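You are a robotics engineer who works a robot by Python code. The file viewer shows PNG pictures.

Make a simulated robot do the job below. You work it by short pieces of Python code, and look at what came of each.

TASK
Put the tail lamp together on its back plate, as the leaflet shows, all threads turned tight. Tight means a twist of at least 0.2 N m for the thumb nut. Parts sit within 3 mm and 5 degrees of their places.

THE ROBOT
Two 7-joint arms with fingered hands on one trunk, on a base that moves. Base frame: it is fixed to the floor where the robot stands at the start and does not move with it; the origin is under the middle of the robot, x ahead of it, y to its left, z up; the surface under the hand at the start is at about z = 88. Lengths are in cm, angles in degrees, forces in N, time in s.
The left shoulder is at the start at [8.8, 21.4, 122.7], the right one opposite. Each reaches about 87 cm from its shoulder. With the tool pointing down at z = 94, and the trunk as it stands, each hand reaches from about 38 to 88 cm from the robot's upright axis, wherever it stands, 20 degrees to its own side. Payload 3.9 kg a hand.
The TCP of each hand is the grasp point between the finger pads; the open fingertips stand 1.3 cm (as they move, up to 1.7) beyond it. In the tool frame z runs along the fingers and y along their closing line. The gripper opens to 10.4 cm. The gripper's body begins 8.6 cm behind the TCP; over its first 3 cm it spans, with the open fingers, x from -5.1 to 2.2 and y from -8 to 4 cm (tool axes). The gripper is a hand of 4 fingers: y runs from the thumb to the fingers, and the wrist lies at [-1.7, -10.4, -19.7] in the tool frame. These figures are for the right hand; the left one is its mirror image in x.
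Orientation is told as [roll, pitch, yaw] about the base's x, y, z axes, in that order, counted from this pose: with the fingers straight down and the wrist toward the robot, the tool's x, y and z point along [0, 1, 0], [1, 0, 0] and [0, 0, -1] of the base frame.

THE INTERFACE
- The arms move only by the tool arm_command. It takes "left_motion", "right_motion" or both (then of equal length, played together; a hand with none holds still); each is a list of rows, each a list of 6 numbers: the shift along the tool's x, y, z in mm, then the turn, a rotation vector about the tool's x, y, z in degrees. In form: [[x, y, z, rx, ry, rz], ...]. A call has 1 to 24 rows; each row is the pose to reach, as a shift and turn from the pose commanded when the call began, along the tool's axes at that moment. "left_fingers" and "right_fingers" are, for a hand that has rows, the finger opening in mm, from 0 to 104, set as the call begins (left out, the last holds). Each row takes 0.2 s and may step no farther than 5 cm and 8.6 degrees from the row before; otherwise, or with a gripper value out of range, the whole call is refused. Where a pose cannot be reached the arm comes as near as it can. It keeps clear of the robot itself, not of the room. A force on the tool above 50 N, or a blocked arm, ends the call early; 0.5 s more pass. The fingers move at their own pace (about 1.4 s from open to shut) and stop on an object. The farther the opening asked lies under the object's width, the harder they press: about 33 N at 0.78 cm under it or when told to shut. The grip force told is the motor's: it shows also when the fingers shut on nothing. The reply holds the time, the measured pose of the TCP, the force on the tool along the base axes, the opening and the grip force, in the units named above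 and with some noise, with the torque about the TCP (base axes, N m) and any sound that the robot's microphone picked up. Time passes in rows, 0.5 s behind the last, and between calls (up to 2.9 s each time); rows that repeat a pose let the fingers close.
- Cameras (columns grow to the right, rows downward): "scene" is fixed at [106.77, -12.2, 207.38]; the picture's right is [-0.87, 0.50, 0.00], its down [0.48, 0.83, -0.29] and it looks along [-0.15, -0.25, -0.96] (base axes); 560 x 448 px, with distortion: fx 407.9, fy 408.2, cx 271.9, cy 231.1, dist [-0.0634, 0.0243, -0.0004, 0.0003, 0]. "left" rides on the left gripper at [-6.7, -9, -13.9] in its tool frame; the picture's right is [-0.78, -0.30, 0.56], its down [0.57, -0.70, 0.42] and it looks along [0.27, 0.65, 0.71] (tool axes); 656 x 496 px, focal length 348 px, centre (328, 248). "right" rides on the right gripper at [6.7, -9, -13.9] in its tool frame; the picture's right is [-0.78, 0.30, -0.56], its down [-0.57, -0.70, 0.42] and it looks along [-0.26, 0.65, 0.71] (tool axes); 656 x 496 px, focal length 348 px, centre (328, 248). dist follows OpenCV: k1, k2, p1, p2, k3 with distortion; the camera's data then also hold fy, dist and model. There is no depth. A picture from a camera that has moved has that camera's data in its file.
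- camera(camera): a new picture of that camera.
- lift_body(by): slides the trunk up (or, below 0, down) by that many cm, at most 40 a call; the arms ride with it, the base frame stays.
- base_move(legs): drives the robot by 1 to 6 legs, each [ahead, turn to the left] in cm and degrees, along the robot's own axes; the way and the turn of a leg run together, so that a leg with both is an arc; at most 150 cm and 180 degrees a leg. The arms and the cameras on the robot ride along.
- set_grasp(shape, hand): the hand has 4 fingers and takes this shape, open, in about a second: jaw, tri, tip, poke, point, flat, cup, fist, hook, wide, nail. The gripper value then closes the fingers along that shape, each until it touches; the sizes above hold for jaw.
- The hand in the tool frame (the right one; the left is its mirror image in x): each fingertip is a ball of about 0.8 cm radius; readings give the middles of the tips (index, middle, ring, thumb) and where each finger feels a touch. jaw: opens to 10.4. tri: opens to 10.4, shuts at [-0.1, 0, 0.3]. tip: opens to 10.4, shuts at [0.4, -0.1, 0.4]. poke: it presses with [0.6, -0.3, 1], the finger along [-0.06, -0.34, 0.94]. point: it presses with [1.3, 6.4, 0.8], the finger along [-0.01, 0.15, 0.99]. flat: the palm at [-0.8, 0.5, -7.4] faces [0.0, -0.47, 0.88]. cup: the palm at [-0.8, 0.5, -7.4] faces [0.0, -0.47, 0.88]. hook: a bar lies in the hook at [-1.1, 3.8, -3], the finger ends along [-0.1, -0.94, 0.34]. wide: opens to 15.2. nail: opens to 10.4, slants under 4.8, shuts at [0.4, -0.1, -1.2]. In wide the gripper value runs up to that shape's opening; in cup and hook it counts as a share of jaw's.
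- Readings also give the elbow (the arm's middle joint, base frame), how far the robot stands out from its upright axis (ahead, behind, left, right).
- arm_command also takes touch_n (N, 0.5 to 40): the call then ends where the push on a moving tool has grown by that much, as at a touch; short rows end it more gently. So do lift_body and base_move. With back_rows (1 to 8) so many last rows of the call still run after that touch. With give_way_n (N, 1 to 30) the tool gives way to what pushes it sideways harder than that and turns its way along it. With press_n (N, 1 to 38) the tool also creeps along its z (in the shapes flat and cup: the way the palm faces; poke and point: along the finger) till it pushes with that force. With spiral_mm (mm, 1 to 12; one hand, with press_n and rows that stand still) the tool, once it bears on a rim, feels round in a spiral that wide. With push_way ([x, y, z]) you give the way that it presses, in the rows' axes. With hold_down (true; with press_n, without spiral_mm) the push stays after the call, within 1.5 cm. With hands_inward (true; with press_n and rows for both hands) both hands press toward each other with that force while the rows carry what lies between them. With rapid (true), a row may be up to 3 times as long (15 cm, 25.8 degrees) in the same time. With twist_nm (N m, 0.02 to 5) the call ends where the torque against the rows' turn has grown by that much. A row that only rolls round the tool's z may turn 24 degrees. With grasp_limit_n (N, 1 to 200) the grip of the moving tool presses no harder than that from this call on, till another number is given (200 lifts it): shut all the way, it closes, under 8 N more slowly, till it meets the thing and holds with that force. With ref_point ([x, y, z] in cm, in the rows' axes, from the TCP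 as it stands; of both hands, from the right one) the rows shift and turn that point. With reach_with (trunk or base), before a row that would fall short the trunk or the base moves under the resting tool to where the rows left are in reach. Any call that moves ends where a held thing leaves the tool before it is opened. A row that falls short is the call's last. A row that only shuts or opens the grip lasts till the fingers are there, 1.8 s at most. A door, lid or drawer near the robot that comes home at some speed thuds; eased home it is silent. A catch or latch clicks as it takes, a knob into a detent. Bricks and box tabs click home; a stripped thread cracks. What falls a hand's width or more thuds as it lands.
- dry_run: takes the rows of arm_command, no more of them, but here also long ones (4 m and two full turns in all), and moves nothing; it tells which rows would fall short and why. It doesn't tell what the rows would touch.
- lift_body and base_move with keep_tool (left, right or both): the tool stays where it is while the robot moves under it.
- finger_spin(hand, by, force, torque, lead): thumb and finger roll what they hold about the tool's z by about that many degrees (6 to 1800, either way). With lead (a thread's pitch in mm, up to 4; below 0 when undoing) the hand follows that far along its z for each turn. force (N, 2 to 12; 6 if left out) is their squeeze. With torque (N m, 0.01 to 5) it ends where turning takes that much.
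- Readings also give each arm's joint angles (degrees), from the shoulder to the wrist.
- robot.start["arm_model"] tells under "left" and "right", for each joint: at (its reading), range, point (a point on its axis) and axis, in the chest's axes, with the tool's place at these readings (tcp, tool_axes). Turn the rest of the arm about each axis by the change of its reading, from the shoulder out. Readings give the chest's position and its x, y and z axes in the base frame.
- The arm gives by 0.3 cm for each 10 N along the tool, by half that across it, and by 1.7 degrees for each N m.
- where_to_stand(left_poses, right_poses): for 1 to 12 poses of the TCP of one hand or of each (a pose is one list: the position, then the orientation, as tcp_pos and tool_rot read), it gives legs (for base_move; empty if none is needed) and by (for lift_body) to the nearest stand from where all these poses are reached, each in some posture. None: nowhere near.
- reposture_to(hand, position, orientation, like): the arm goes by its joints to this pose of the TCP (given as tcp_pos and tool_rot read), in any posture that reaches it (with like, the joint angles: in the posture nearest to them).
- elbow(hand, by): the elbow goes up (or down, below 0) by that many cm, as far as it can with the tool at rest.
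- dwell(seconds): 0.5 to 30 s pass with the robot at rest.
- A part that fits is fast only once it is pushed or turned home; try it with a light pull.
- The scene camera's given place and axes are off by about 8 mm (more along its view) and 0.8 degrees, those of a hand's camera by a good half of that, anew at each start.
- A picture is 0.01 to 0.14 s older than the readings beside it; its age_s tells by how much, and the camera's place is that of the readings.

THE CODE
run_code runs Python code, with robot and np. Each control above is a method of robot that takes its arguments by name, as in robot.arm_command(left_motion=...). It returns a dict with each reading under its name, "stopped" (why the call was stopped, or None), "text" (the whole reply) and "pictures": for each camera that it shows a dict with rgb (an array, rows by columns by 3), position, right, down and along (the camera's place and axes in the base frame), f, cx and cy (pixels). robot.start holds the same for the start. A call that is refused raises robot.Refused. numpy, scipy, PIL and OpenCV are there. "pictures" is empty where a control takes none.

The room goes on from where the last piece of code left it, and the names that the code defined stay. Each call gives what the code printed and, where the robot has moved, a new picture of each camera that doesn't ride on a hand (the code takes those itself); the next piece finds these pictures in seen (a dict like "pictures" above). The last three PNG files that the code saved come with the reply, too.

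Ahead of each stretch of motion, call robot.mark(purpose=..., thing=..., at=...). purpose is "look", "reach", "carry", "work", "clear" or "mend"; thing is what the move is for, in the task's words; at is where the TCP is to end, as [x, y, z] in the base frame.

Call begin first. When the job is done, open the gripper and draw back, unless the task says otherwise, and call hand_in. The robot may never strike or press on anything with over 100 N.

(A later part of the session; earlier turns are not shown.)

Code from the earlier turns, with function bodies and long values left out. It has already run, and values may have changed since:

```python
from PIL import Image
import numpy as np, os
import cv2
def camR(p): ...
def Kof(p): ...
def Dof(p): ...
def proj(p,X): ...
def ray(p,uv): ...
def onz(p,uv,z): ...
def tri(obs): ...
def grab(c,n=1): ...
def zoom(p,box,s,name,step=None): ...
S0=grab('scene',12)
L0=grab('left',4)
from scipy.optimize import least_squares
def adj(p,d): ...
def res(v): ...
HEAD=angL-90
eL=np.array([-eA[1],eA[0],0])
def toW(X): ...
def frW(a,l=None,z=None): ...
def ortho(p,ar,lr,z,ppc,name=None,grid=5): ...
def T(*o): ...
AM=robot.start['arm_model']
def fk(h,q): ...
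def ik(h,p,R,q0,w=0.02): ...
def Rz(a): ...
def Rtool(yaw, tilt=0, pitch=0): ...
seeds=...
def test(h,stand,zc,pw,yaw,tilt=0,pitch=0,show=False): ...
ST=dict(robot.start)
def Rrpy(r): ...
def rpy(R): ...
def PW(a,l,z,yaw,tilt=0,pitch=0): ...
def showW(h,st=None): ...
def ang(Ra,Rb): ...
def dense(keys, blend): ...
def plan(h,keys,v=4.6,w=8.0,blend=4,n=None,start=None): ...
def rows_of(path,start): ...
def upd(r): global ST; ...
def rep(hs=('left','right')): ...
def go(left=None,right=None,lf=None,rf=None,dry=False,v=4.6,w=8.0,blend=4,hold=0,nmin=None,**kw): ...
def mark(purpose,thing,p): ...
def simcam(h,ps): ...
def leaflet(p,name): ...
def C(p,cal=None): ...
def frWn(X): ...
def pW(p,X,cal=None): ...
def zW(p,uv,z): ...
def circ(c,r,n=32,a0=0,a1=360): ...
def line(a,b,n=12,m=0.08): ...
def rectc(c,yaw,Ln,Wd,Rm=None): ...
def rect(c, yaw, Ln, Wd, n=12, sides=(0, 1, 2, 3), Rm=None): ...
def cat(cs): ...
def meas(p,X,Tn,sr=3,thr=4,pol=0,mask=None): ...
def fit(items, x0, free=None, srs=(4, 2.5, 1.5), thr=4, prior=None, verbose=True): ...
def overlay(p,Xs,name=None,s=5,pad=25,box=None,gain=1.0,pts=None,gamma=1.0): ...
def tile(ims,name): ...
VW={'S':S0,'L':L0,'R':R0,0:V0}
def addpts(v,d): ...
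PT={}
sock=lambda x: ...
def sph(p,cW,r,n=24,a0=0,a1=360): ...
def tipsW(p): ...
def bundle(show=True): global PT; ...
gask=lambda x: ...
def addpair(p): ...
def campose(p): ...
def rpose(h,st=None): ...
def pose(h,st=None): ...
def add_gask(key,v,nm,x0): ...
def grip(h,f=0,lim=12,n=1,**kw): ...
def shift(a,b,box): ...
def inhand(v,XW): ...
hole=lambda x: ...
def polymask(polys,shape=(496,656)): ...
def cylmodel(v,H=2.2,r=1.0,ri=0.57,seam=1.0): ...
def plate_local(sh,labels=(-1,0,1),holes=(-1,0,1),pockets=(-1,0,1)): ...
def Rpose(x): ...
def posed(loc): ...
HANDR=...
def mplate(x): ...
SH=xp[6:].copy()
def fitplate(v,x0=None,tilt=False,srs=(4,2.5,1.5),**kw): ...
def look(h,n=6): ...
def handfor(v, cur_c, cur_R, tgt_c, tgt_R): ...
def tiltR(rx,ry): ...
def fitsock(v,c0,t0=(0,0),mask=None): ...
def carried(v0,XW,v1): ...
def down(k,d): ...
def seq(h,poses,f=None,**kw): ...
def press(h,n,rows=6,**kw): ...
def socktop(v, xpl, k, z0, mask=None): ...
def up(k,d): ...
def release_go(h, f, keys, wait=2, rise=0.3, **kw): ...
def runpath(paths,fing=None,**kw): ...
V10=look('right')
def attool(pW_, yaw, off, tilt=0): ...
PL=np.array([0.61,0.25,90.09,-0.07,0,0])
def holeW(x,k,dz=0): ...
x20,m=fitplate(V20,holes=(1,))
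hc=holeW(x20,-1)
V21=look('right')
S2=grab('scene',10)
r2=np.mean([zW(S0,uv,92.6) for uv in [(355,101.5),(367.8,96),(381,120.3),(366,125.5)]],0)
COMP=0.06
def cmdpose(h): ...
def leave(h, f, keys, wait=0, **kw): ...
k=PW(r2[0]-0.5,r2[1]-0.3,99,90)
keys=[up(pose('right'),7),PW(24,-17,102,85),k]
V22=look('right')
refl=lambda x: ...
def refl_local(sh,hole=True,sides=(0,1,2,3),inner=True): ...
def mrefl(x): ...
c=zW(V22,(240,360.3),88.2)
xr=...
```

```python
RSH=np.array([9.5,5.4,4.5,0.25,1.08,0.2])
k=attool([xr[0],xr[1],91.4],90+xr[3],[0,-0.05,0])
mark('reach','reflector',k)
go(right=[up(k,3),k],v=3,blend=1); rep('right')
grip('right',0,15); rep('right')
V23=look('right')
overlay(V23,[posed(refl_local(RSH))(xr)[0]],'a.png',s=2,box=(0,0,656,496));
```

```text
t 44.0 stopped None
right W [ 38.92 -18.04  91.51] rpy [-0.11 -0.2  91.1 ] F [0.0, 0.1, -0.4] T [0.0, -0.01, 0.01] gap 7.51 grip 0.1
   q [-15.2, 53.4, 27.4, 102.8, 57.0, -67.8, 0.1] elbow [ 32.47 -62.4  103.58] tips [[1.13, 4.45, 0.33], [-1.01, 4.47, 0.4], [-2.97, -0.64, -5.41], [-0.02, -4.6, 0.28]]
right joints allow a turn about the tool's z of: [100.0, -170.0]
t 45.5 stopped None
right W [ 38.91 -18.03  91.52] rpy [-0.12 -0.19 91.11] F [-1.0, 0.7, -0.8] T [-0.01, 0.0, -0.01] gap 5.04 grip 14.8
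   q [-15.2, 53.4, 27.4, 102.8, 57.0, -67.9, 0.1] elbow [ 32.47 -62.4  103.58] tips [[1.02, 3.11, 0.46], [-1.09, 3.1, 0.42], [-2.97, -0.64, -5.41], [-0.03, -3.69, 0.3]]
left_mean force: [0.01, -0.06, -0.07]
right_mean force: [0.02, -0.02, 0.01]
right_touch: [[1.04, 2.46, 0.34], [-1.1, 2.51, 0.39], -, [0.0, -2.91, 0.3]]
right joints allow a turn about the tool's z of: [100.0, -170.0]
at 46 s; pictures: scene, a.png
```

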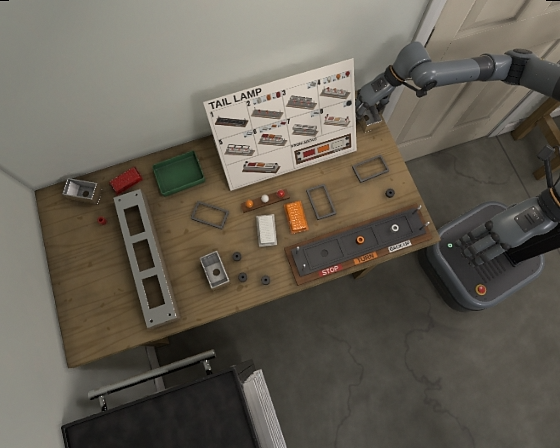

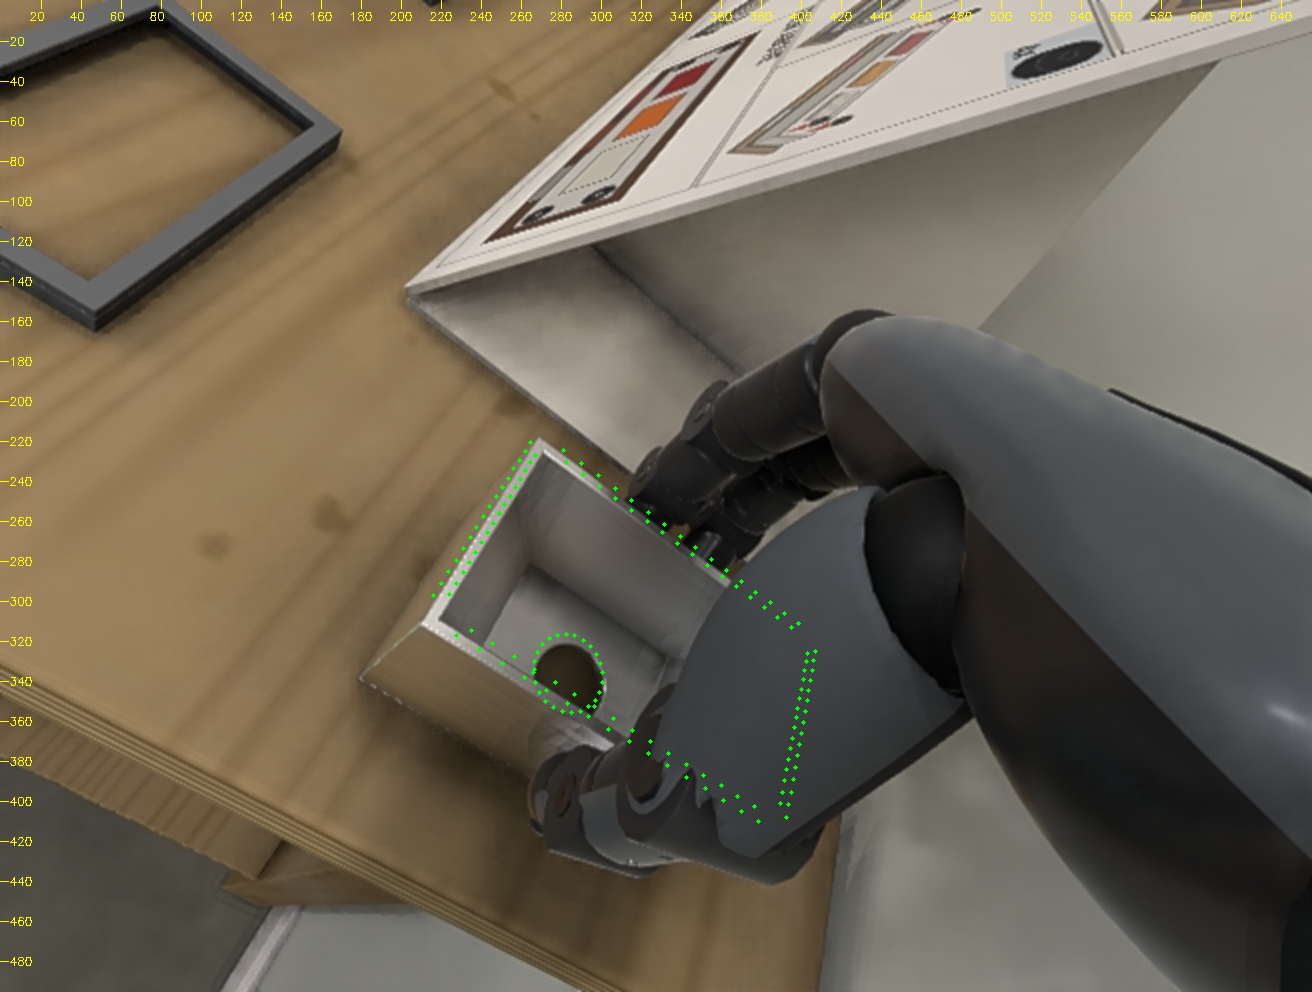

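```python
seeds['left']=[[-2,64,-43,128,-76,-103,-20],[50,50,-50,80,-70,-70,-20],[50,50,30,70,-60,-60,30],[30,30,30,110,-30,-80,-50]]
seeds['right']=[[-2,64,43,128,76,-103,20],[50,50,-40,80,60,-70,20],[30,30,-30,110,30,-80,50]]
print('mirror check',fk('left',[-2.19,64.57,-43.49,128.73,-75.85,-103.05,-19.67])[0],fk('left',[-2.19,64.57,43.49,128.73,75.85,-103.05,19.67])[0],fk('right',AM['right']['at'])[0])
for F in [(-24,12.5,0),(-26,14,0)]:
    print(F)
    for tilt in (0,10,20,28): print(' R3',tilt,test('left',F,119.7,(42.6,75.2,91.4),-30,tilt))
    print(' lensR',test('left',F,119.7,(42.5,61.8,89.5),15))
    print(' sockR',test('left',F,119.7,(31.8,71.9,90),30))
print(' sockR',test('left',(-32,13,0),119.7,(31.8,71.9,90),30))
M=(-44,13,0)
for h,n,pw,yaw,tl in [('left','hS',(0.6,11,92),-20,0),('left','hS',(0.6,11,92),0,20),('left','hT',(0.6,0,93),0,0),('left','R1',(5.5,43,91),-85,0),('left','bez',(16,61,92),-90,0),('left','G1',(22.7,39.7,89),-40,0),('right','hB',(0.6,-11,93),0,0),('right','hT',(0.6,0,93),0,0)]:
    print(h,n,yaw,test(h,M,119.7,pw,yaw,tl))
def orthoB(p,z,ppc=10):
    xs_=np.arange(35,-35,-1/ppc); ys_=np.arange(35,-35,-1/ppc); X,Y=np.meshgrid(xs_,ys_,indexing='ij')
    uv=proj(C(p),np.stack([X,Y,0*X+z],-1).reshape(-1,3)).reshape(len(xs_),len(ys_),2).astype(np.float32)
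    im=np.clip(cv2.remap(p['rgb'],uv[...,0],uv[...,1],cv2.INTER_CUBIC)*2.0,0,255).astype(np.uint8)
    cv2.rectangle(im,(115,115),(585,585),(0,255,0),1); cv2.circle(im,(350,350),3,(255,0,0),-1); return im
tile([orthoB(S0,12),orthoB(S0,33)],'a.png')
```

```text
mirror check [38.76 35.65 -8.7 ] [42.13 44.95 -3.95] [ 42.14 -44.91  -3.95]
(-24, 12.5, 0)
 R3 0 ep 2.2 er 7.3 mg 19 q [ 58  57 -27  21  91 -65 -67] el [  6  54 116]
 R3 10 ep 0.8 er 2.5 mg 19 q [ 59  57 -30  21  91 -61 -71] el [  6  54 116]
 R3 20 ep 0.0 er 0.0 mg 42 q [ 43  59 -16  44  77 -57 -62] el [  2  57 112]
 R3 28 ep 0.0 er 0.0 mg 56 q [ 33  62 -16  58  72 -48 -54] el [ -2  58 110]
 lensR ep 0.0 er 0.0 mg 61 q [ 31  65 -31  79  51 -54  33] el [ -3  59 110]
 sockR ep 0.0 er 0.0 mg 50 q [  6  58   3  89  39 -65  32] el [-12  59 105]
(-26, 14, 0)
 R3 0 ep 2.4 er 7.9 mg 19 q [ 60  56 -29  21  91 -63 -65] el [  4  55 116]
 R3 10 ep 1.0 er 3.2 mg 19 q [ 60  55 -33  21  91 -59 -68] el [  5  55 116]
 R3 20 ep 0.0 er 0.0 mg 37 q [ 48  56 -18  39  75 -56 -62] el [  2  57 113]
 R3 28 ep 0.0 er 0.0 mg 53 q [ 37  58 -16  55  68 -49 -54] el [ -2  58 110]
 lensR ep 0.0 er 0.0 mg 61 q [ 35  61 -34  75  50 -54  33] el [ -3  59 110]
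 sockR ep 0.0 er 0.0 mg 50 q [ 10  59  -2  87  39 -65  35] el [-12  61 105]
 sockR ep 0.0 er 0.0 mg 60 q [ 28  67 -26  72  49 -55  39] el [-12  60 111]
left hS -20 ep 0.0 er 0.0 mg 16 q [ 25  25 -54 128   9 -93  50] el [-22  44  96]
left hS 0 ep 0.0 er 0.0 mg 7 q [  14   -9  -51  105  -38 -108   33] el [-29  28  93]
left hT 0 ep 0.0 er 0.0 mg 15 q [  66   19  -79  113   30 -100  101] el [ -8  37 109]
left R1 -85 ep 0.0 er 0.0 mg 38 q [ 21  75 -23 106 109 -72 -62] el [-28  62 113]
left bez -90 ep 0.2 er 0.8 mg 12 q [  64   50  -30   21   92 -103 -108] el [-11  51 117]
left G1 -40 ep 0.0 er 0.0 mg 58 q [ 41  57 -40  86  77 -55 -14] el [-18  56 110]
right hB 0 ep 0.0 er 0.0 mg 2 q [ -6  32 -12 142  14 -91  30] el [-38 -24  95]
right hT 0 ep 0.0 er 0.0 mg 8 q [ -1   6 -29 136 -14 -99  24] el [-35 -11  91]
at 46 s; pictures: a.png
```

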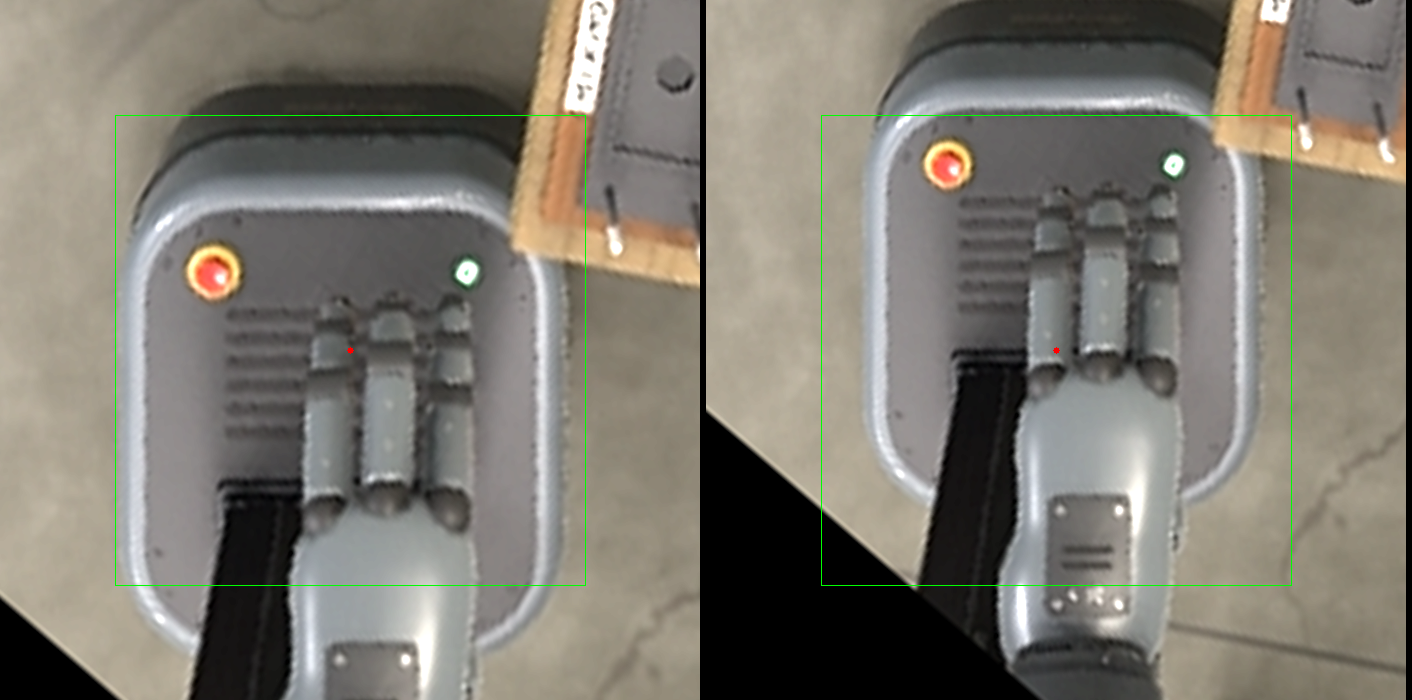

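```python
mark('carry','reflector',[46,-25,108])
upd(robot.lift_body(by=8)); rep('right')
k=(np.array([46,-25,108.]),Rtool(0))
go(right=[PW(30,-21,104,93),k],blend=6); rep('right')
qr=ST['right_joint angles']
mark('reach','red socket',[45,27,112])
upd(robot.reposture_to(hand='left',position=[45,27,112],orientation=[0,0,0],like=[15,55,0,115,45,-75,25])); rep('left')
print(ST['stands out'],ST['chest position'])
```

```text
t 47.0 stopped None
right W [ 38.67 -17.91  99.49] rpy [ 0.06 -0.19 91.17] F [-1.0, -0.1, -0.7] T [0.03, 0.02, 0.0] gap 4.69 grip 14.8
   q [-15.7, 53.9, 27.4, 102.8, 57.5, -67.4, 0.3] elbow [ 32.58 -62.18 111.74] tips [[1.02, 3.11, 0.46], [-1.1, 3.03, 0.44], [-2.93, -0.4, -6.46], [-0.01, -3.37, 0.31]]
right_touch: [[0.97, 2.53, 0.43], [-1.12, 2.48, 0.46], -, [-0.11, -2.92, 0.28]]
t 49.5 stopped None
right W [  3.5  -23.87 107.93] rpy [ -0.    -0.03 100.82] F [0.6, 0.3, -1.6] T [-0.02, -0.02, -0.01] gap 4.67 grip 15.1
   q [4.7, 37.9, -6.3, 143.8, 26.9, -101.4, 34.9] elbow [ 24.36 -54.18 105.11] tips [[1.02, 3.11, 0.46], [-1.1, 3.03, 0.44], [-2.93, -0.4, -6.46], [-0.01, -3.37, 0.31]]
right_touch: [[1.08, 2.48, 0.41], [-1.1, 2.47, 0.34], -, [-0.07, -2.9, 0.3]]
right joints allow a turn about the tool's z of: [30.0, -240.0]
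t 54.3 stopped None
left W [-47.36 -34.51 112.03] rpy [ -0.08   0.13 101.1 ] F [-0.3, 0.1, -0.2] T [0.02, -0.05, 0.0] gap 10.38 grip 0.0
   q [-23.9, 102.9, 30.1, 126.2, -99.3, 58.2, -137.5] elbow [-63.16 -74.96 134.74] tips [[-1.23, 5.95, 0.22], [1.15, 5.99, 0.42], [3.55, 5.95, 0.04], [-0.02, -6.03, 0.07]]
right_touch: [[0.94, 2.61, 0.42], [-1.11, 2.52, 0.4], -, [0.02, -2.92, 0.31]]
[52.8, 23.5, 57.9, 47.1] [0.14, 0.06, 127.7]
at 54 s; pictures: scene
```

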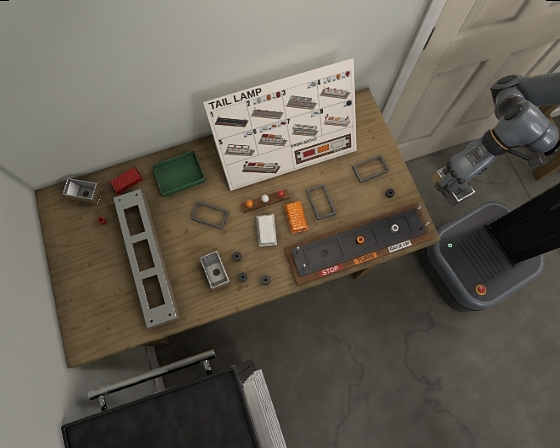

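```python
q0=np.array(ST['left_joint angles']); ZC=127.7
def jpath(h,qa,qb):
    P=np.array([fk(h,qa+(qb-qa)*t)[0] for t in np.linspace(0,1,31)])+[0,0,ZC]
    d=P[-1]-P[0]; t=np.clip((P-P[0])@d/(d@d+1e-9),0,1); dev=np.linalg.norm(P-P[0]-t[:,None]*d,axis=1)
    return dev.max(),min(P[0,2],P[-1,2])-P[:,2].min(),P
def iksw(h,p,R,seed):
    q,ep,er,mg=ik(h,np.array(p)-[0,0,ZC],R,np.array(seed,float),w=0.002); return q,ep,mg
for p,yaw,pit in [((45,27,112),0,0),((60,48,106),30,0),((62,50,103),30,0),((62,50,103),0,0),((60,48,108),10,-20),((60,48,108),10,20),((58,45,110),-20,0),((62,50,103),60,0)]:
    for sd in ([10,60,0,90,45,-65,25],[60,60,-60,80,80,-50,10],[0,90,20,100,70,-50,-10]):
        q,ep,mg=iksw('left',p,Rtool(yaw,0,pit),sd); dv,sk,P=jpath('left',q0,q)
        print(p,yaw,pit,np.round(q).astype(int),'ep %.1f mg %.0f dev %.1f sink %.1f'%(ep,mg,dv,sk),'mid',P[15].round(0),'elb',(fk('left',q)[2][3]+[0,0,ZC]).round(0))
```

```text
(45, 27, 112) 0 0 [  11   25    2  144   24 -115   23] ep 0.2 mg 0 dev 37.1 sink 0.0 mid [ 48.  34. 148.] elb [ 16.  34. 103.]
(45, 27, 112) 0 0 [-66 105  62 144  63 -55  66] ep 0.2 mg 0 dev 27.2 sink 0.0 mid [ 51.  14. 135.] elb [  7.  50. 137.]
(45, 27, 112) 0 0 [-66 105  62 144  63 -55  66] ep 0.2 mg 0 dev 27.2 sink 0.0 mid [ 51.  14. 135.] elb [  7.  50. 137.]
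(60, 48, 106) 30 0 [ 18  66 -11 101  41 -77  51] ep 0.0 mg 38 dev 34.6 sink 0.0 mid [ 61.  37. 143.] elb [ 16.  48. 117.]
(60, 48, 106) 30 0 [ 33  90 -42 104  56 -60  66] ep 0.0 mg 40 dev 28.4 sink 0.0 mid [ 63.  30. 135.] elb [ 16.  50. 129.]
(60, 48, 106) 30 0 [ 22  81 -25 103  51 -67  60] ep 0.0 mg 41 dev 31.1 sink 0.0 mid [ 62.  33. 138.] elb [ 15.  50. 124.]
(62, 50, 103) 30 0 [ 21  67 -18  94  42 -70  50] ep 0.0 mg 45 dev 33.9 sink 0.0 mid [ 63.  38. 141.] elb [ 17.  48. 118.]
(62, 50, 103) 30 0 [ 38  86 -50  96  55 -55  64] ep 0.0 mg 48 dev 27.9 sink 0.0 mid [ 64.  32. 133.] elb [ 17.  50. 128.]
(62, 50, 103) 30 0 [ 26  77 -30  95  49 -63  57] ep 0.0 mg 49 dev 31.1 sink 0.0 mid [ 64.  35. 137.] elb [ 17.  49. 122.]
(62, 50, 103) 0 0 [ 19  63  -6  88  59 -65   8] ep 0.0 mg 50 dev 38.2 sink 0.0 mid [ 62.  42. 145.] elb [ 17.  47. 116.]
(62, 50, 103) 0 0 [ 27  82 -32  90  75 -49  16] ep 0.0 mg 54 dev 31.9 sink 0.0 mid [ 64.  35. 138.] elb [ 16.  50. 125.]
(62, 50, 103) 0 0 [ 22  76 -21  90  70 -54  14] ep 0.0 mg 54 dev 33.9 sink 0.0 mid [ 64.  37. 140.] elb [ 16.  49. 122.]
(60, 48, 108) 10 -20 [  1  53   8 110  34 -57  26] ep 0.0 mg 34 dev 32.9 sink 0.0 mid [ 57.  34. 143.] elb [ 11.  46. 111.]
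(60, 48, 108) 10 -20 [ -4  75  -2 110  38 -42  45] ep 0.0 mg 34 dev 26.6 sink 0.0 mid [ 59.  28. 135.] elb [  9.  50. 120.]
(60, 48, 108) 10 -20 [ -5  77  -3 110  38 -41  47] ep 0.0 mg 34 dev 26.0 sink 0.0 mid [ 59.  28. 134.] elb [  9.  51. 121.]
(60, 48, 108) 10 20 [ 39  67 -21  81  66 -89  20] ep 0.0 mg 26 dev 39.7 sink 0.0 mid [ 63.  46. 148.] elb [ 22.  47. 122.]
(60, 48, 108) 10 20 [ 57  83 -56  83  87 -73  25] ep 0.0 mg 42 dev 34.3 sink 0.0 mid [ 67.  40. 141.] elb [ 21.  48. 130.]
(60, 48, 108) 10 20 [ 48  79 -41  83  80 -78  24] ep 0.0 mg 37 dev 36.1 sink 0.0 mid [ 66.  42. 144.] elb [ 22.  48. 127.]
(58, 45, 110) -20 0 [ 16  66   4 100  75 -76  -7] ep 0.0 mg 39 dev 39.0 sink 0.0 mid [ 59.  40. 149.] elb [ 16.  48. 118.]
(58, 45, 110) -20 0 [ 17  86 -10 100  90 -60  -5] ep 0.0 mg 44 dev 34.7 sink 0.0 mid [ 62.  34. 144.] elb [ 14.  51. 126.]
(58, 45, 110) -20 0 [ 16  84  -9 100  89 -61  -5] ep 0.0 mg 44 dev 35.0 sink 0.0 mid [ 62.  34. 144.] elb [ 14.  51. 126.]
(62, 50, 103) 60 0 [ 27  47 -11  86  16 -93  67] ep 0.0 mg 22 dev 38.6 sink 0.0 mid [ 60.  46. 145.] elb [ 22.  42. 112.]
(62, 50, 103) 60 0 [ 53  82 -66  94  52 -74  95] ep 0.0 mg 41 dev 28.5 sink 0.0 mid [ 66.  35. 133.] elb [ 21.  48. 128.]
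(62, 50, 103) 60 0 [ 36  72 -39  91  41 -83  86] ep 0.0 mg 32 dev 32.1 sink 0.0 mid [ 65.  39. 138.] elb [ 21.  48. 122.]
at 54 s; pictures: none, as the robot has not moved
```

```python
Lq=look('left',3); Rq=look('right',3)
for uv in [(228,490),(160,420),(130,480),(330,490),(300,330)]: print(uv,zW(L0,uv,0))
o,d=ray(C(L0),(5,230)); print('wall seen to',toW(o+d*((92-toW(o)[1])/(d@eL))))
for uv in [(300,445),(555,445),(555,330)]: print('scene',uv,zW(S0,uv,0))
Image.fromarray(np.hstack([Lq['rgb'],Rq['rgb']])).save('a.png')
print(jpath('left',np.array(AM['left']['at']),q0)[:2])
print(ST['robot x, y, heading'])
```

```text
(228, 490) [-153.84  -10.34    0.  ]
(160, 420) [-213.19   33.29    0.  ]
(130, 480) [-235.25    5.97    0.  ]
(330, 490) [-97.01 -18.33   0.  ]
(300, 330) [-102.83   51.03    0.  ]
wall seen to [-171.02   92.    111.75]
scene (300, 445) [-65.12  36.78   0.  ]
scene (555, 445) [-105.45  -75.78    0.  ]
scene (555, 330) [ -58.74 -101.73    0.  ]
(np.float64(10.13057219523052), np.float64(0.0))
[0.04, -0.6, -0.1]
at 54 s; pictures: a.png
```

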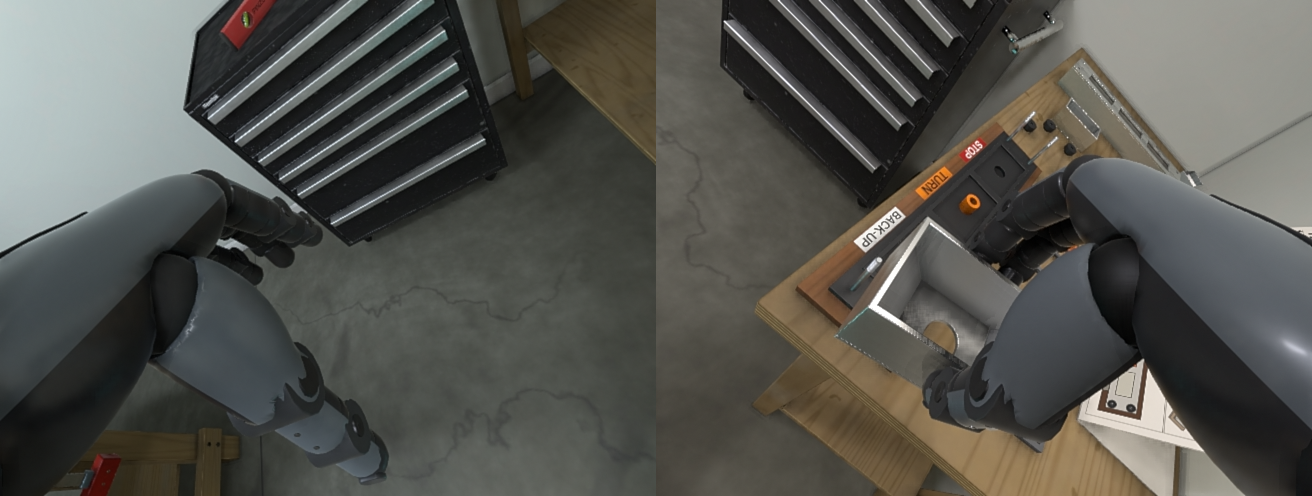

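```python
print(toW(Lq['position']))
for uv in [(238,437),(238,460),(210,430),(100,455),(80,435),(220,495)]:
    print(uv,[zW(Lq,uv,z)[:2].round(0).tolist() for z in (0,40,80)])
print('shelf',[zW(Lq,(527,30),z).round(1).tolist() for z in (15,20,25)],[zW(Lq,(650,160),z).round(1).tolist() for z in (15,20,25)],'leg',zW(Lq,(523,99),0))
zoom(Lq,(0,380,300,496),4,'a.png',step=20); zoom(Lq,(170,0,540,260),3,'b.png',step=20);
```

```text
[-39.04 -41.97 125.96]
(238, 437) [[-168.0, -12.0], [-127.0, -22.0], [-86.0, -31.0]]
(238, 460) [[-168.0, -21.0], [-127.0, -28.0], [-86.0, -34.0]]
(210, 430) [[-187.0, -6.0], [-140.0, -17.0], [-93.0, -28.0]]
(100, 455) [[-283.0, 1.0], [-206.0, -13.0], [-128.0, -26.0]]
(80, 435) [[-313.0, 18.0], [-226.0, -1.0], [-139.0, -20.0]]
(220, 495) [[-179.0, -33.0], [-135.0, -35.0], [-90.0, -38.0]]
shelf [[11.9, 101.4, 15.0], [9.6, 95.0, 20.0], [7.3, 88.5, 25.0]] [[8.7, 22.1, 15.0], [6.5, 19.3, 20.0], [4.4, 16.4, 25.0]] leg [-0.45 82.93 -0.  ]
at 54 s; pictures: a.png, b.png
```

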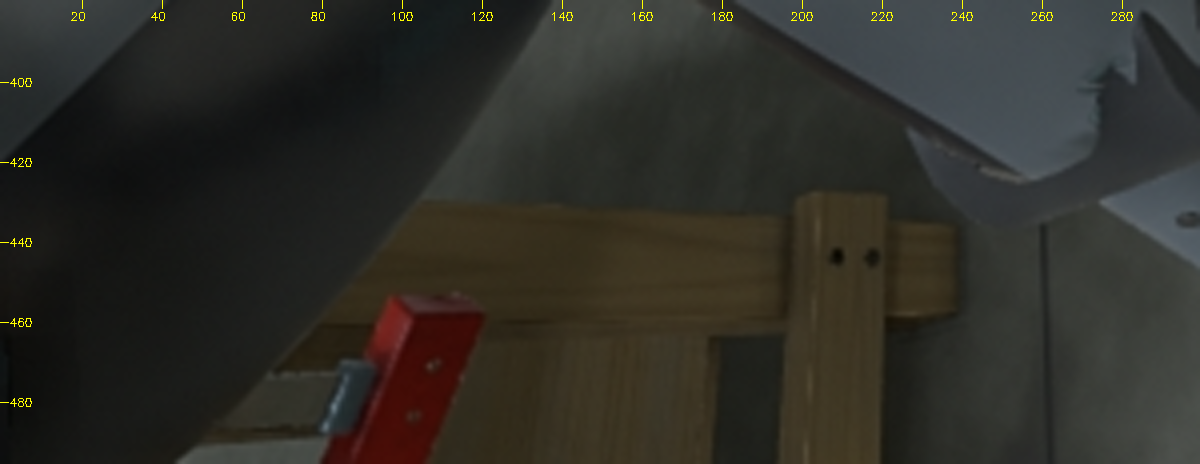

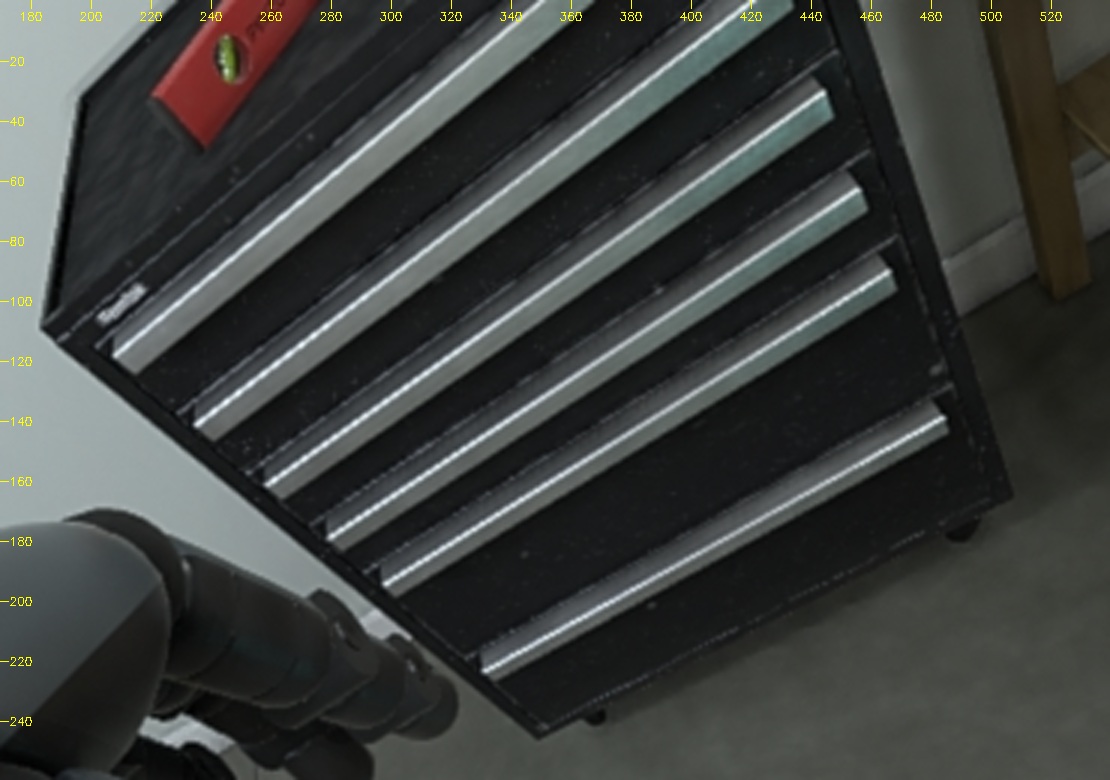

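```python
print(tri([(C(Lq),(485,143.5)),(C(L0),(418.5,254.5)),(C(S0),(261.5,369))]), toW(tri([(C(Lq),(485,143.5)),(C(L0),(418.5,254.5))])[0]), toW(tri([(C(Lq),(330,222)),(C(L0),(286.5,312.5))])[0]))
def baseW():
    c=np.array(ST['chest position']); ax=np.array(ST['chest axes'])[0]; w=toW(c)
    return np.array([w[0],w[1],np.degrees(np.arctan2(ax[1],ax[0]))-HEAD])
def simlegs(s0,legs,n=20):
    s_=np.array(s0,float); out=[s_.copy()]
    for d,t in legs:
        for i in range(n):
            hm=np.radians(s_[2]+t/n/2); s_+= [d/n*np.cos(hm),d/n*np.sin(hm),t/n]; out.append(s_.copy())
    return np.array(out)
def ext(S):
    th=np.radians(S[:,2]); c,s_=abs(np.cos(th)),abs(np.sin(th))
    return S[:,0]+12.5*c+10.5*s_+11,S[:,1]+12.5*s_+10.5*c+11
b=baseW(); print(b)
def mk(x): return [[18,x[0]],[x[1],0],[16,25-b[2]-x[0]]]
sol=least_squares(lambda x: simlegs(b,mk(x))[-1,:2]-[-50,11.3],[20,60]); legs=mk(sol.x); S=simlegs(b,legs); ea,el=ext(S)
print(legs,S[-1],'max l',el.max(),'a ext near table leg',ea[S[:,1]>-45].max(),'min a',S[:,0].min())
mark('reach','red socket',frW(11,42,112))
upd(robot.base_move(legs=[[float(a),float(t)] for a,t in legs])); rep(); print(baseW(),ST['robot x, y, heading'])
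```

```text
(array([115.75,  -8.17,  33.24]), [0.6764786131699747, 1.0598174886167486, 0.5170806112463275]) [-25.98  42.55  31.91] [-84.18  42.65  34.7 ]
[-12.29 -73.61 100.86]
[[18, np.float64(21.764522198982544)], [np.float64(64.9659589764841), 0], [16, np.float64(-97.62332259703284)]] [-50.   11.3  25. ] max l 37.26300748993204 a ext near table leg -1.0911923336230718 min a -55.420132913498385
t 63.0 stopped None
left W [-19.49  55.14 111.92] rpy [-0.18  0.13 24.55] F [-0.4, -0.6, -0.2] T [0.03, 0.04, 0.02] gap 10.38 grip 0.1
   q [-23.7, 102.8, 29.8, 126.1, -99.0, 58.0, -138.1] elbow [-62.44  61.06 134.68] tips [[-1.23, 5.95, 0.22], [1.15, 5.99, 0.42], [3.55, 5.95, 0.04], [-0.02, -6.03, 0.07]]
right W [  3.11   8.35 107.83] rpy [ 0.09  0.13 24.2 ] F [0.2, -0.6, -1.6] T [-0.02, 0.02, 0.0] gap 4.66 grip 15.1
   q [4.8, 37.0, -6.2, 143.8, 26.2, -102.0, 34.6] elbow [-21.31 -18.87 104.97] tips [[0.93, 2.99, 0.4], [-1.1, 3.03, 0.44], [-2.97, -0.33, -6.36], [-0.02, -3.49, 0.28]]
right_touch: [[0.97, 2.63, 0.43], [-1.08, 2.5, 0.41], -, [-0.05, -2.93, 0.31]]
[-48.92  11.72  24.76] [90.48, 20.08, -76.1]
at 63 s; pictures: scene
```

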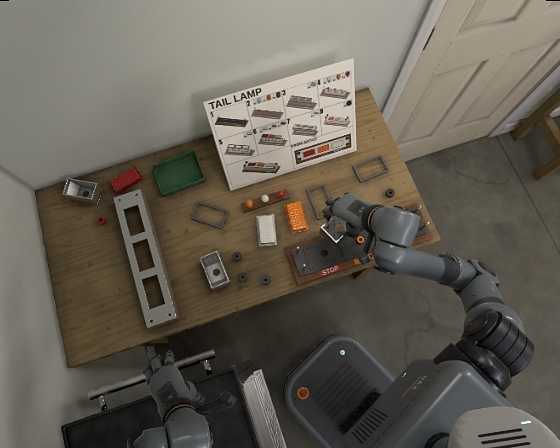

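```python
V24=look('right'); V25=look('left')
pts=np.array([PT[n] for n in PT])
tile([overlay(V24,[pts,posed(plate_local(SH))(PL)[0]],s=1.4,box=(0,0,656,496)),overlay(V25,[pts,posed(plate_local(SH))(PL)[0]],s=1.4,box=(0,0,656,496))],'a.png')
print(toW([ST['robot x, y, heading'][0],ST['robot x, y, heading'][1],0]))
```

```text
[-48.97  11.34   0.  ]
at 63 s; pictures: a.png
```

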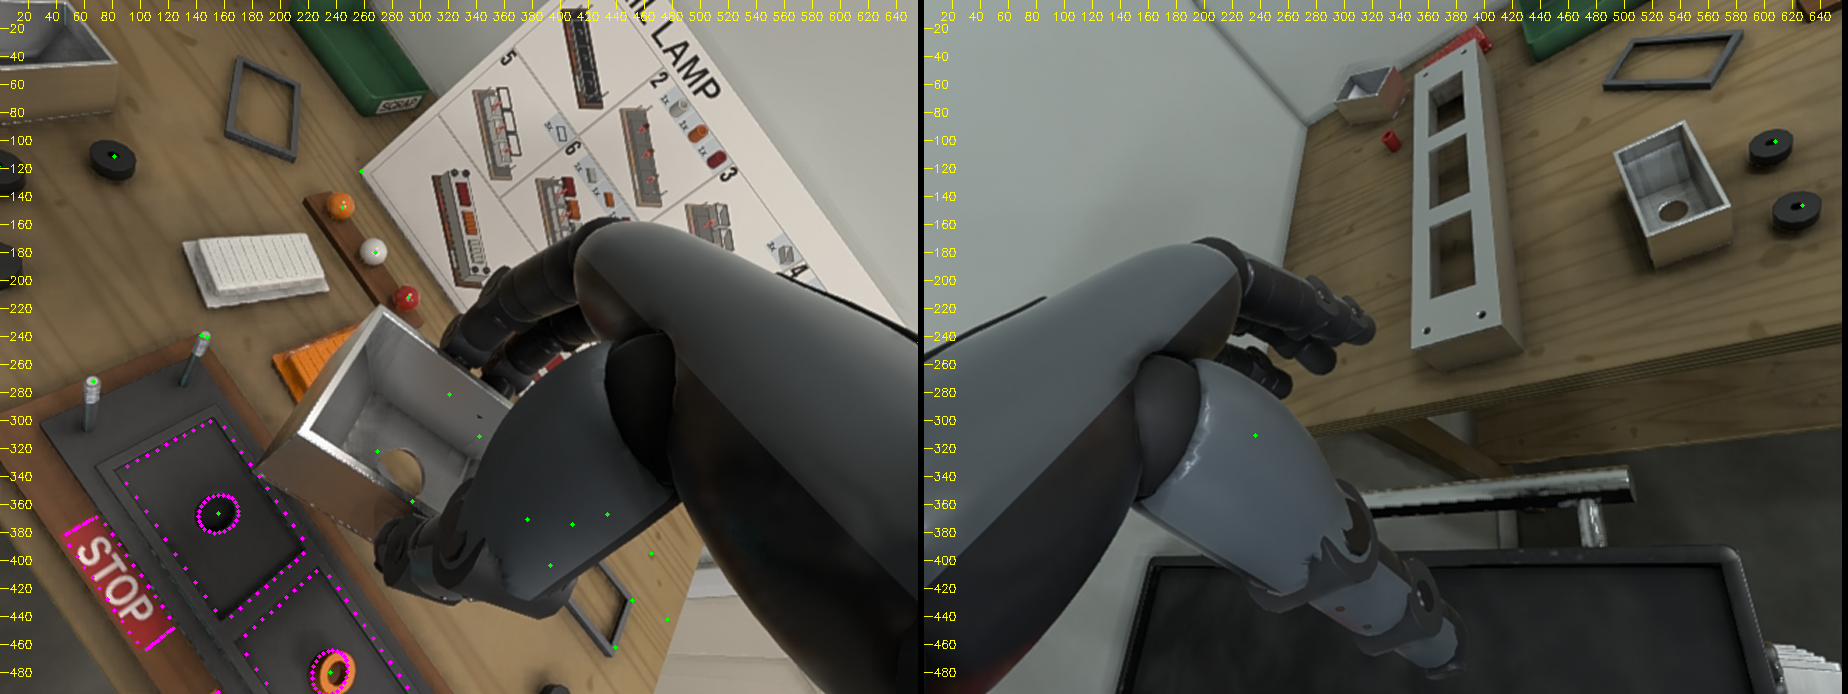

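```python
b=baseW(); legs=[[15.8,-float(b[2])]]; S=simlegs(b,legs); print(S[-1],ext(S)[1].max())
mark('reach','red socket',frW(11,42,112))
upd(robot.base_move(legs=legs)); rep(); print(baseW())
V26=look('left'); V27=look('right')
tile([overlay(V27,[pts,posed(plate_local(SH))(PL)[0]],s=1.4,box=(0,0,656,496)),overlay(V26,[pts,posed(plate_local(SH))(PL)[0]],s=1.4,box=(0,0,656,496))],'a.png')
```

```text
[-33.61  15.08  -0.  ] 38.215971380392084
t 65.3 stopped None
left W [ 11.38  41.76 112.01] rpy [-0.2   0.02 -0.54] F [-0.1, -0.2, -0.3] T [0.0, 0.05, -0.03] gap 10.38 grip 0.1
   q [-23.6, 102.7, 29.8, 126.1, -99.1, 58.0, -138.1] elbow [-25.26  65.69 134.81] tips [[-1.23, 5.95, 0.22], [1.15, 5.99, 0.42], [3.55, 5.95, 0.04], [-0.02, -6.03, 0.07]]
right W [ 11.97 -10.21 107.93] rpy [-0.04 -0.12 -1.06] F [0.4, 0.4, -1.6] T [-0.04, 0.01, 0.0] gap 4.66 grip 15.0
   q [4.8, 37.0, -6.1, 143.7, 26.2, -101.9, 34.5] elbow [-21.79 -24.4  104.79] tips [[0.93, 2.99, 0.4], [-1.1, 3.03, 0.44], [-2.97, -0.33, -6.36], [0.0, -3.33, 0.34]]
right_touch: [[1.06, 2.58, 0.47], [-1.02, 2.49, 0.37], -, [-0.04, -2.95, 0.31]]
[-33.9   15.01  -0.39]
at 65 s; pictures: scene, a.png
```

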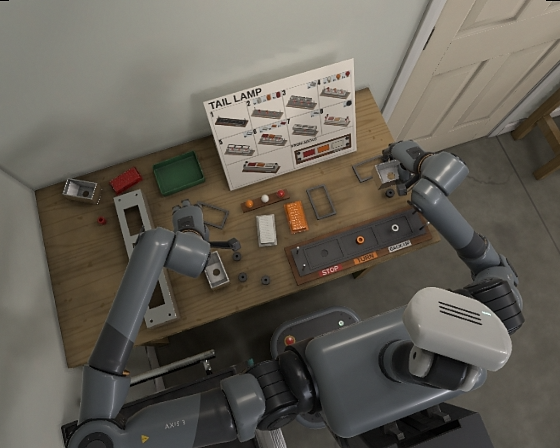

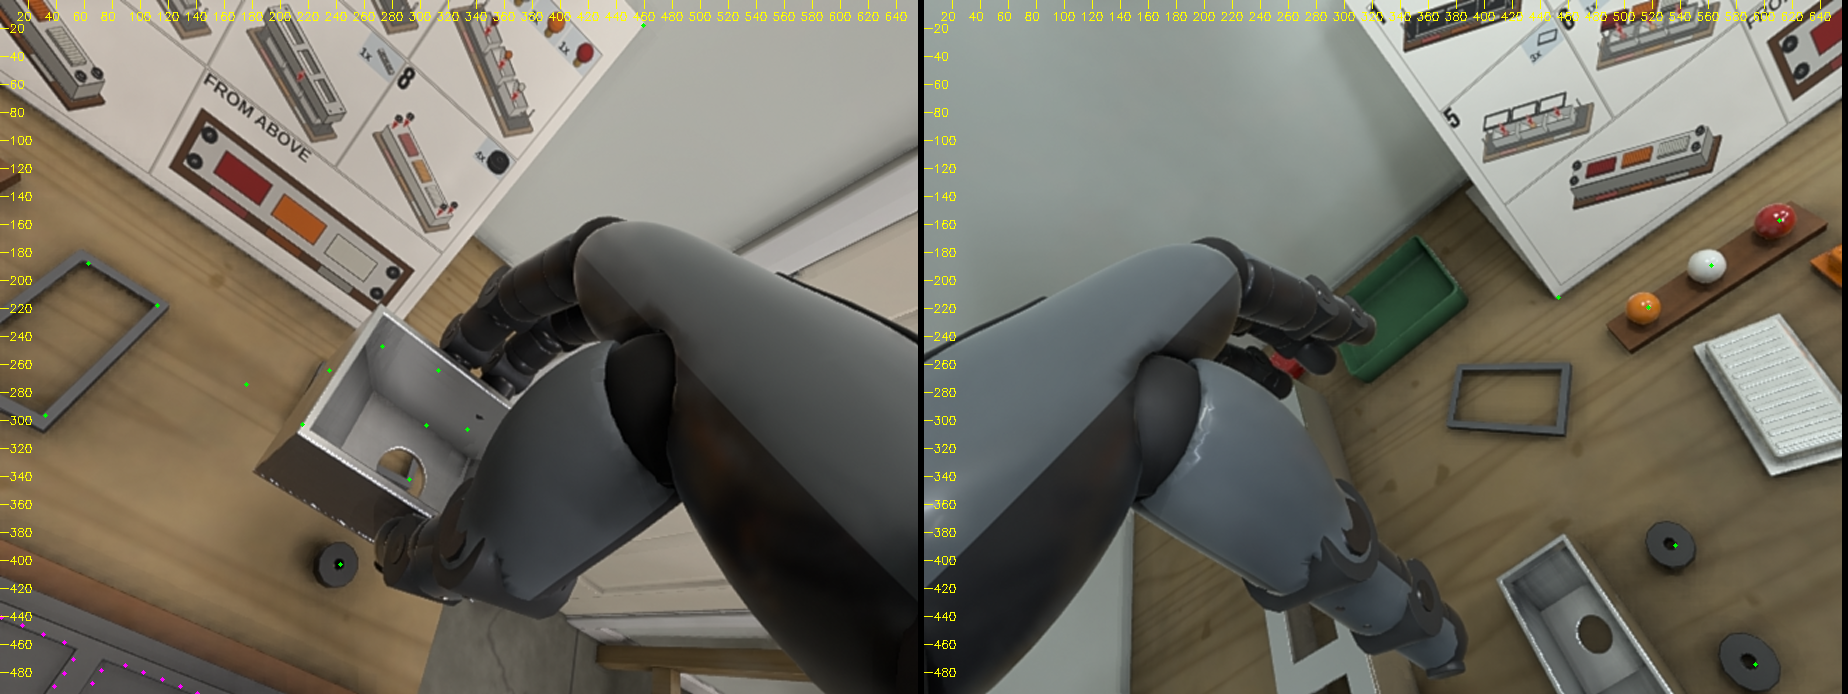

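```python
def blob_obs(key,v,names_,kind):
    for n in names_:
        c=PT[n]; uv=pW(v,c)[0]
        if not(15<uv[0]<640 and 15<uv[1]<482): continue
        if kind=='bulb':
            m=lambda x: sph(v,x[:3],x[3],32); x=fit([(v,m)],[*c,1.1],free=[0,1,3],srs=(4,3,2),verbose=False)
        elif kind=='nut':
            m=lambda x: circ(x[:3],x[3],24); x=fit([(v,m)],[*c,0.36],free=[0,1,3],srs=(4,2,1.5),verbose=False,thr=3)
        addpts(key,{n:tuple(pW(v,x[:3])[0])}); print(key,n,x)
for key,v in ((24,V24),(25,V25),(26,V26),(27,V27),(10,V10),(22,V22)): VW[key]=v
blob_obs(26,V26,['bO','bW','bR'],'bulb'); blob_obs(24,V24,['bO','bW','bR'],'bulb'); blob_obs(10,V10,['bO','bW','bR'],'bulb')
a=zoom(V26,(360,230,656,496),3,'t.png',step=20); b_=zoom(V25,(340,0,656,270),3,'t.png',step=20); tile([a,b_],'a.png')
a=zoom(V24,(0,0,300,310),3,'t.png',step=20); b_=zoom(V27,(0,160,280,440),3,'t.png',step=20); tile([a,b_],'b.png')
q0=np.array(ST['left_joint angles']); res_=[]
for p in [(62,35,125),(66,40,130),(60,42,122),(64,45,128),(66,30,132),(60,35,135)]:
  for yaw in (-20,10,35):
    for pit in (-35,-55):
        for sd in ([20,85,-30,100,50,-30,50],):
            q,ep,mg=iksw('left',p,Rtool(yaw,0,pit),sd); dv,sk,P=jpath('left',q0,q)
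            res_.append((dv,p,yaw,pit,np.round(q).astype(int).tolist(),round(ep,1),round(sk,1),P.max(0).round(0).tolist()))
for r_ in sorted(res_)[:30]: print(r_)
```

```text
26 bO [22.28 27.5  90.46  1.15]
26 bW [22.27 22.52 90.46  1.16]
26 bR [22.28 17.5  90.46  1.05]
24 bO [22.09 27.33 90.46  1.06]
24 bW [21.95 22.37 90.46  1.14]
24 bR [21.94 17.4  90.46  1.04]
10 bO [22.17 27.57 90.46  1.15]
10 bW [22.14 22.5  90.46  1.16]
10 bR [22.08 17.43 90.46  1.11]
(np.float64(14.020799611685582), (60, 42, 122), -20, -55, [-17, 78, 10, 106, 12, 13, 65], np.float64(0.0), np.float64(0.0), [60.0, 42.0, 127.0])
(np.float64(14.422163918347989), (60, 42, 122), 10, -55, [-23, 89, 7, 117, -31, -34, 118], np.float64(0.0), np.float64(0.0), [60.0, 42.0, 126.0])
(np.float64(14.653485078327625), (66, 30, 132), -20, -55, [18, 84, -13, 112, 21, -10, 66], np.float64(0.0), np.float64(0.0), [66.0, 30.0, 137.0])
(np.float64(15.583720971831095), (62, 35, 125), -20, -55, [-7, 78, 4, 114, 17, -1, 61], np.float64(0.0), np.float64(0.0), [62.0, 35.0, 132.0])
(np.float64(16.13605341179502), (64, 45, 128), 10, -55, [-7, 89, 2, 109, -14, -28, 102], np.float64(0.0), np.float64(0.0), [64.0, 45.0, 132.0])
(np.float64(16.40658357734882), (62, 35, 125), 10, -55, [5, 95, -17, 123, -18, -46, 110], np.float64(0.0), np.float64(0.0), [62.0, 35.0, 130.0])
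(np.float64(16.712402634032507), (66, 40, 130), 10, -55, [13, 93, -16, 113, -8, -36, 100], np.float64(0.0), np.float64(0.0), [66.0, 40.0, 134.0])
(np.float64(16.91925856583212), (60, 35, 135), 10, -55, [27, 126, -33, 128, -5, -39, 127], np.float64(0.0), np.float64(0.0), [60.0, 35.0, 135.0])
(np.float64(17.126205811024835), (66, 30, 132), 35, -55, [48, 59, -39, 114, -14, -90, 76], np.float64(0.0), np.float64(0.0), [66.0, 34.0, 146.0])
(np.float64(17.127178503600284), (64, 45, 128), -20, -55, [4, 113, -22, 103, 76, 27, 32], np.float64(0.0), np.float64(0.0), [64.0, 45.0, 130.0])
(np.float64(17.33837594110099), (66, 30, 132), 10, -55, [29, 70, -21, 121, -2, -57, 74], np.float64(0.0), np.float64(0.0), [66.0, 31.0, 143.0])
(np.float64(18.71924721527522), (66, 40, 130), -20, -55, [6, 96, -7, 105, 59, 7, 37], np.float64(0.0), np.float64(0.0), [66.0, 40.0, 136.0])
(np.float64(19.948847895195367), (66, 30, 132), 35, -35, [61, 65, -41, 112, 17, -97, 75], np.float64(0.0), np.float64(0.0), [67.0, 36.0, 150.0])
(np.float64(20.57447217524279), (62, 35, 125), 35, -55, [27, 66, -31, 122, -20, -84, 83], np.float64(0.0), np.float64(0.0), [62.0, 36.0, 140.0])
(np.float64(20.761626545782523), (66, 30, 132), 10, -35, [47, 79, -29, 119, 32, -67, 64], np.float64(0.0), np.float64(0.0), [66.0, 33.0, 148.0])
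(np.float64(21.195663753367715), (66, 40, 130), 35, -55, [37, 78, -35, 114, -7, -76, 87], np.float64(0.0), np.float64(0.0), [66.0, 40.0, 142.0])
(np.float64(21.25899476341176), (66, 30, 132), -20, -35, [37, 86, -16, 112, 73, -39, 24], np.float64(0.0), np.float64(0.0), [67.0, 34.0, 149.0])
(np.float64(21.554581904742513), (60, 42, 122), 35, -55, [13, 86, -27, 123, -16, -75, 101], np.float64(0.0), np.float64(0.0), [61.0, 42.0, 134.0])
(np.float64(21.57437305297016), (60, 35, 135), 35, -55, [42, 82, -33, 128, 1, -89, 84], np.float64(0.0), np.float64(0.0), [60.0, 35.0, 147.0])
(np.float64(21.747201721471527), (62, 35, 125), -20, -35, [20, 115, -25, 118, 78, -4, 32], np.float64(0.0), np.float64(0.0), [63.0, 35.0, 134.0])
(np.float64(21.967219279739325), (62, 35, 125), 10, -35, [19, 99, -19, 126, 26, -48, 82], np.float64(0.0), np.float64(0.0), [62.0, 35.0, 137.0])
(np.float64(22.027676869278334), (64, 45, 128), 35, -55, [22, 85, -25, 115, -8, -69, 92], np.float64(0.0), np.float64(0.0), [64.0, 45.0, 139.0])
(np.float64(22.949085596394138), (60, 35, 135), 10, -35, [17, 103, 1, 125, 48, -54, 69], np.float64(0.0), np.float64(0.0), [61.0, 35.0, 146.0])
(np.float64(23.316493153477712), (60, 35, 135), 35, -35, [57, 85, -36, 124, 31, -93, 79], np.float64(0.0), np.float64(0.0), [61.0, 36.0, 151.0])
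(np.float64(23.485120625656243), (60, 35, 135), -20, -55, [26, 132, -30, 124, 112, 22, 12], np.float64(0.0), np.float64(0.0), [60.0, 35.0, 137.0])
(np.float64(23.730020904693074), (66, 40, 130), 10, -35, [29, 90, -17, 113, 39, -49, 61], np.float64(0.0), np.float64(0.0), [66.0, 40.0, 144.0])
(np.float64(23.795277023034032), (64, 45, 128), 10, -35, [5, 97, 0, 112, 41, -39, 62], np.float64(0.0), np.float64(0.0), [64.0, 45.0, 141.0])
(np.float64(23.99460294025428), (60, 35, 135), -20, -35, [37, 120, -24, 116, 118, -20, 4], np.float64(0.0), np.float64(0.0), [64.0, 36.0, 146.0])
(np.float64(24.103555444044748), (66, 40, 130), 35, -35, [67, 90, -59, 114, 29, -76, 86], np.float64(0.0), np.float64(0.0), [67.0, 40.0, 144.0])
(np.float64(24.340790259786957), (62, 35, 125), 35, -35, [52, 86, -49, 125, 21, -86, 91], np.float64(0.0), np.float64(0.0), [63.0, 35.0, 142.0])
at 65 s; pictures: a.png, t.png, b.png
```

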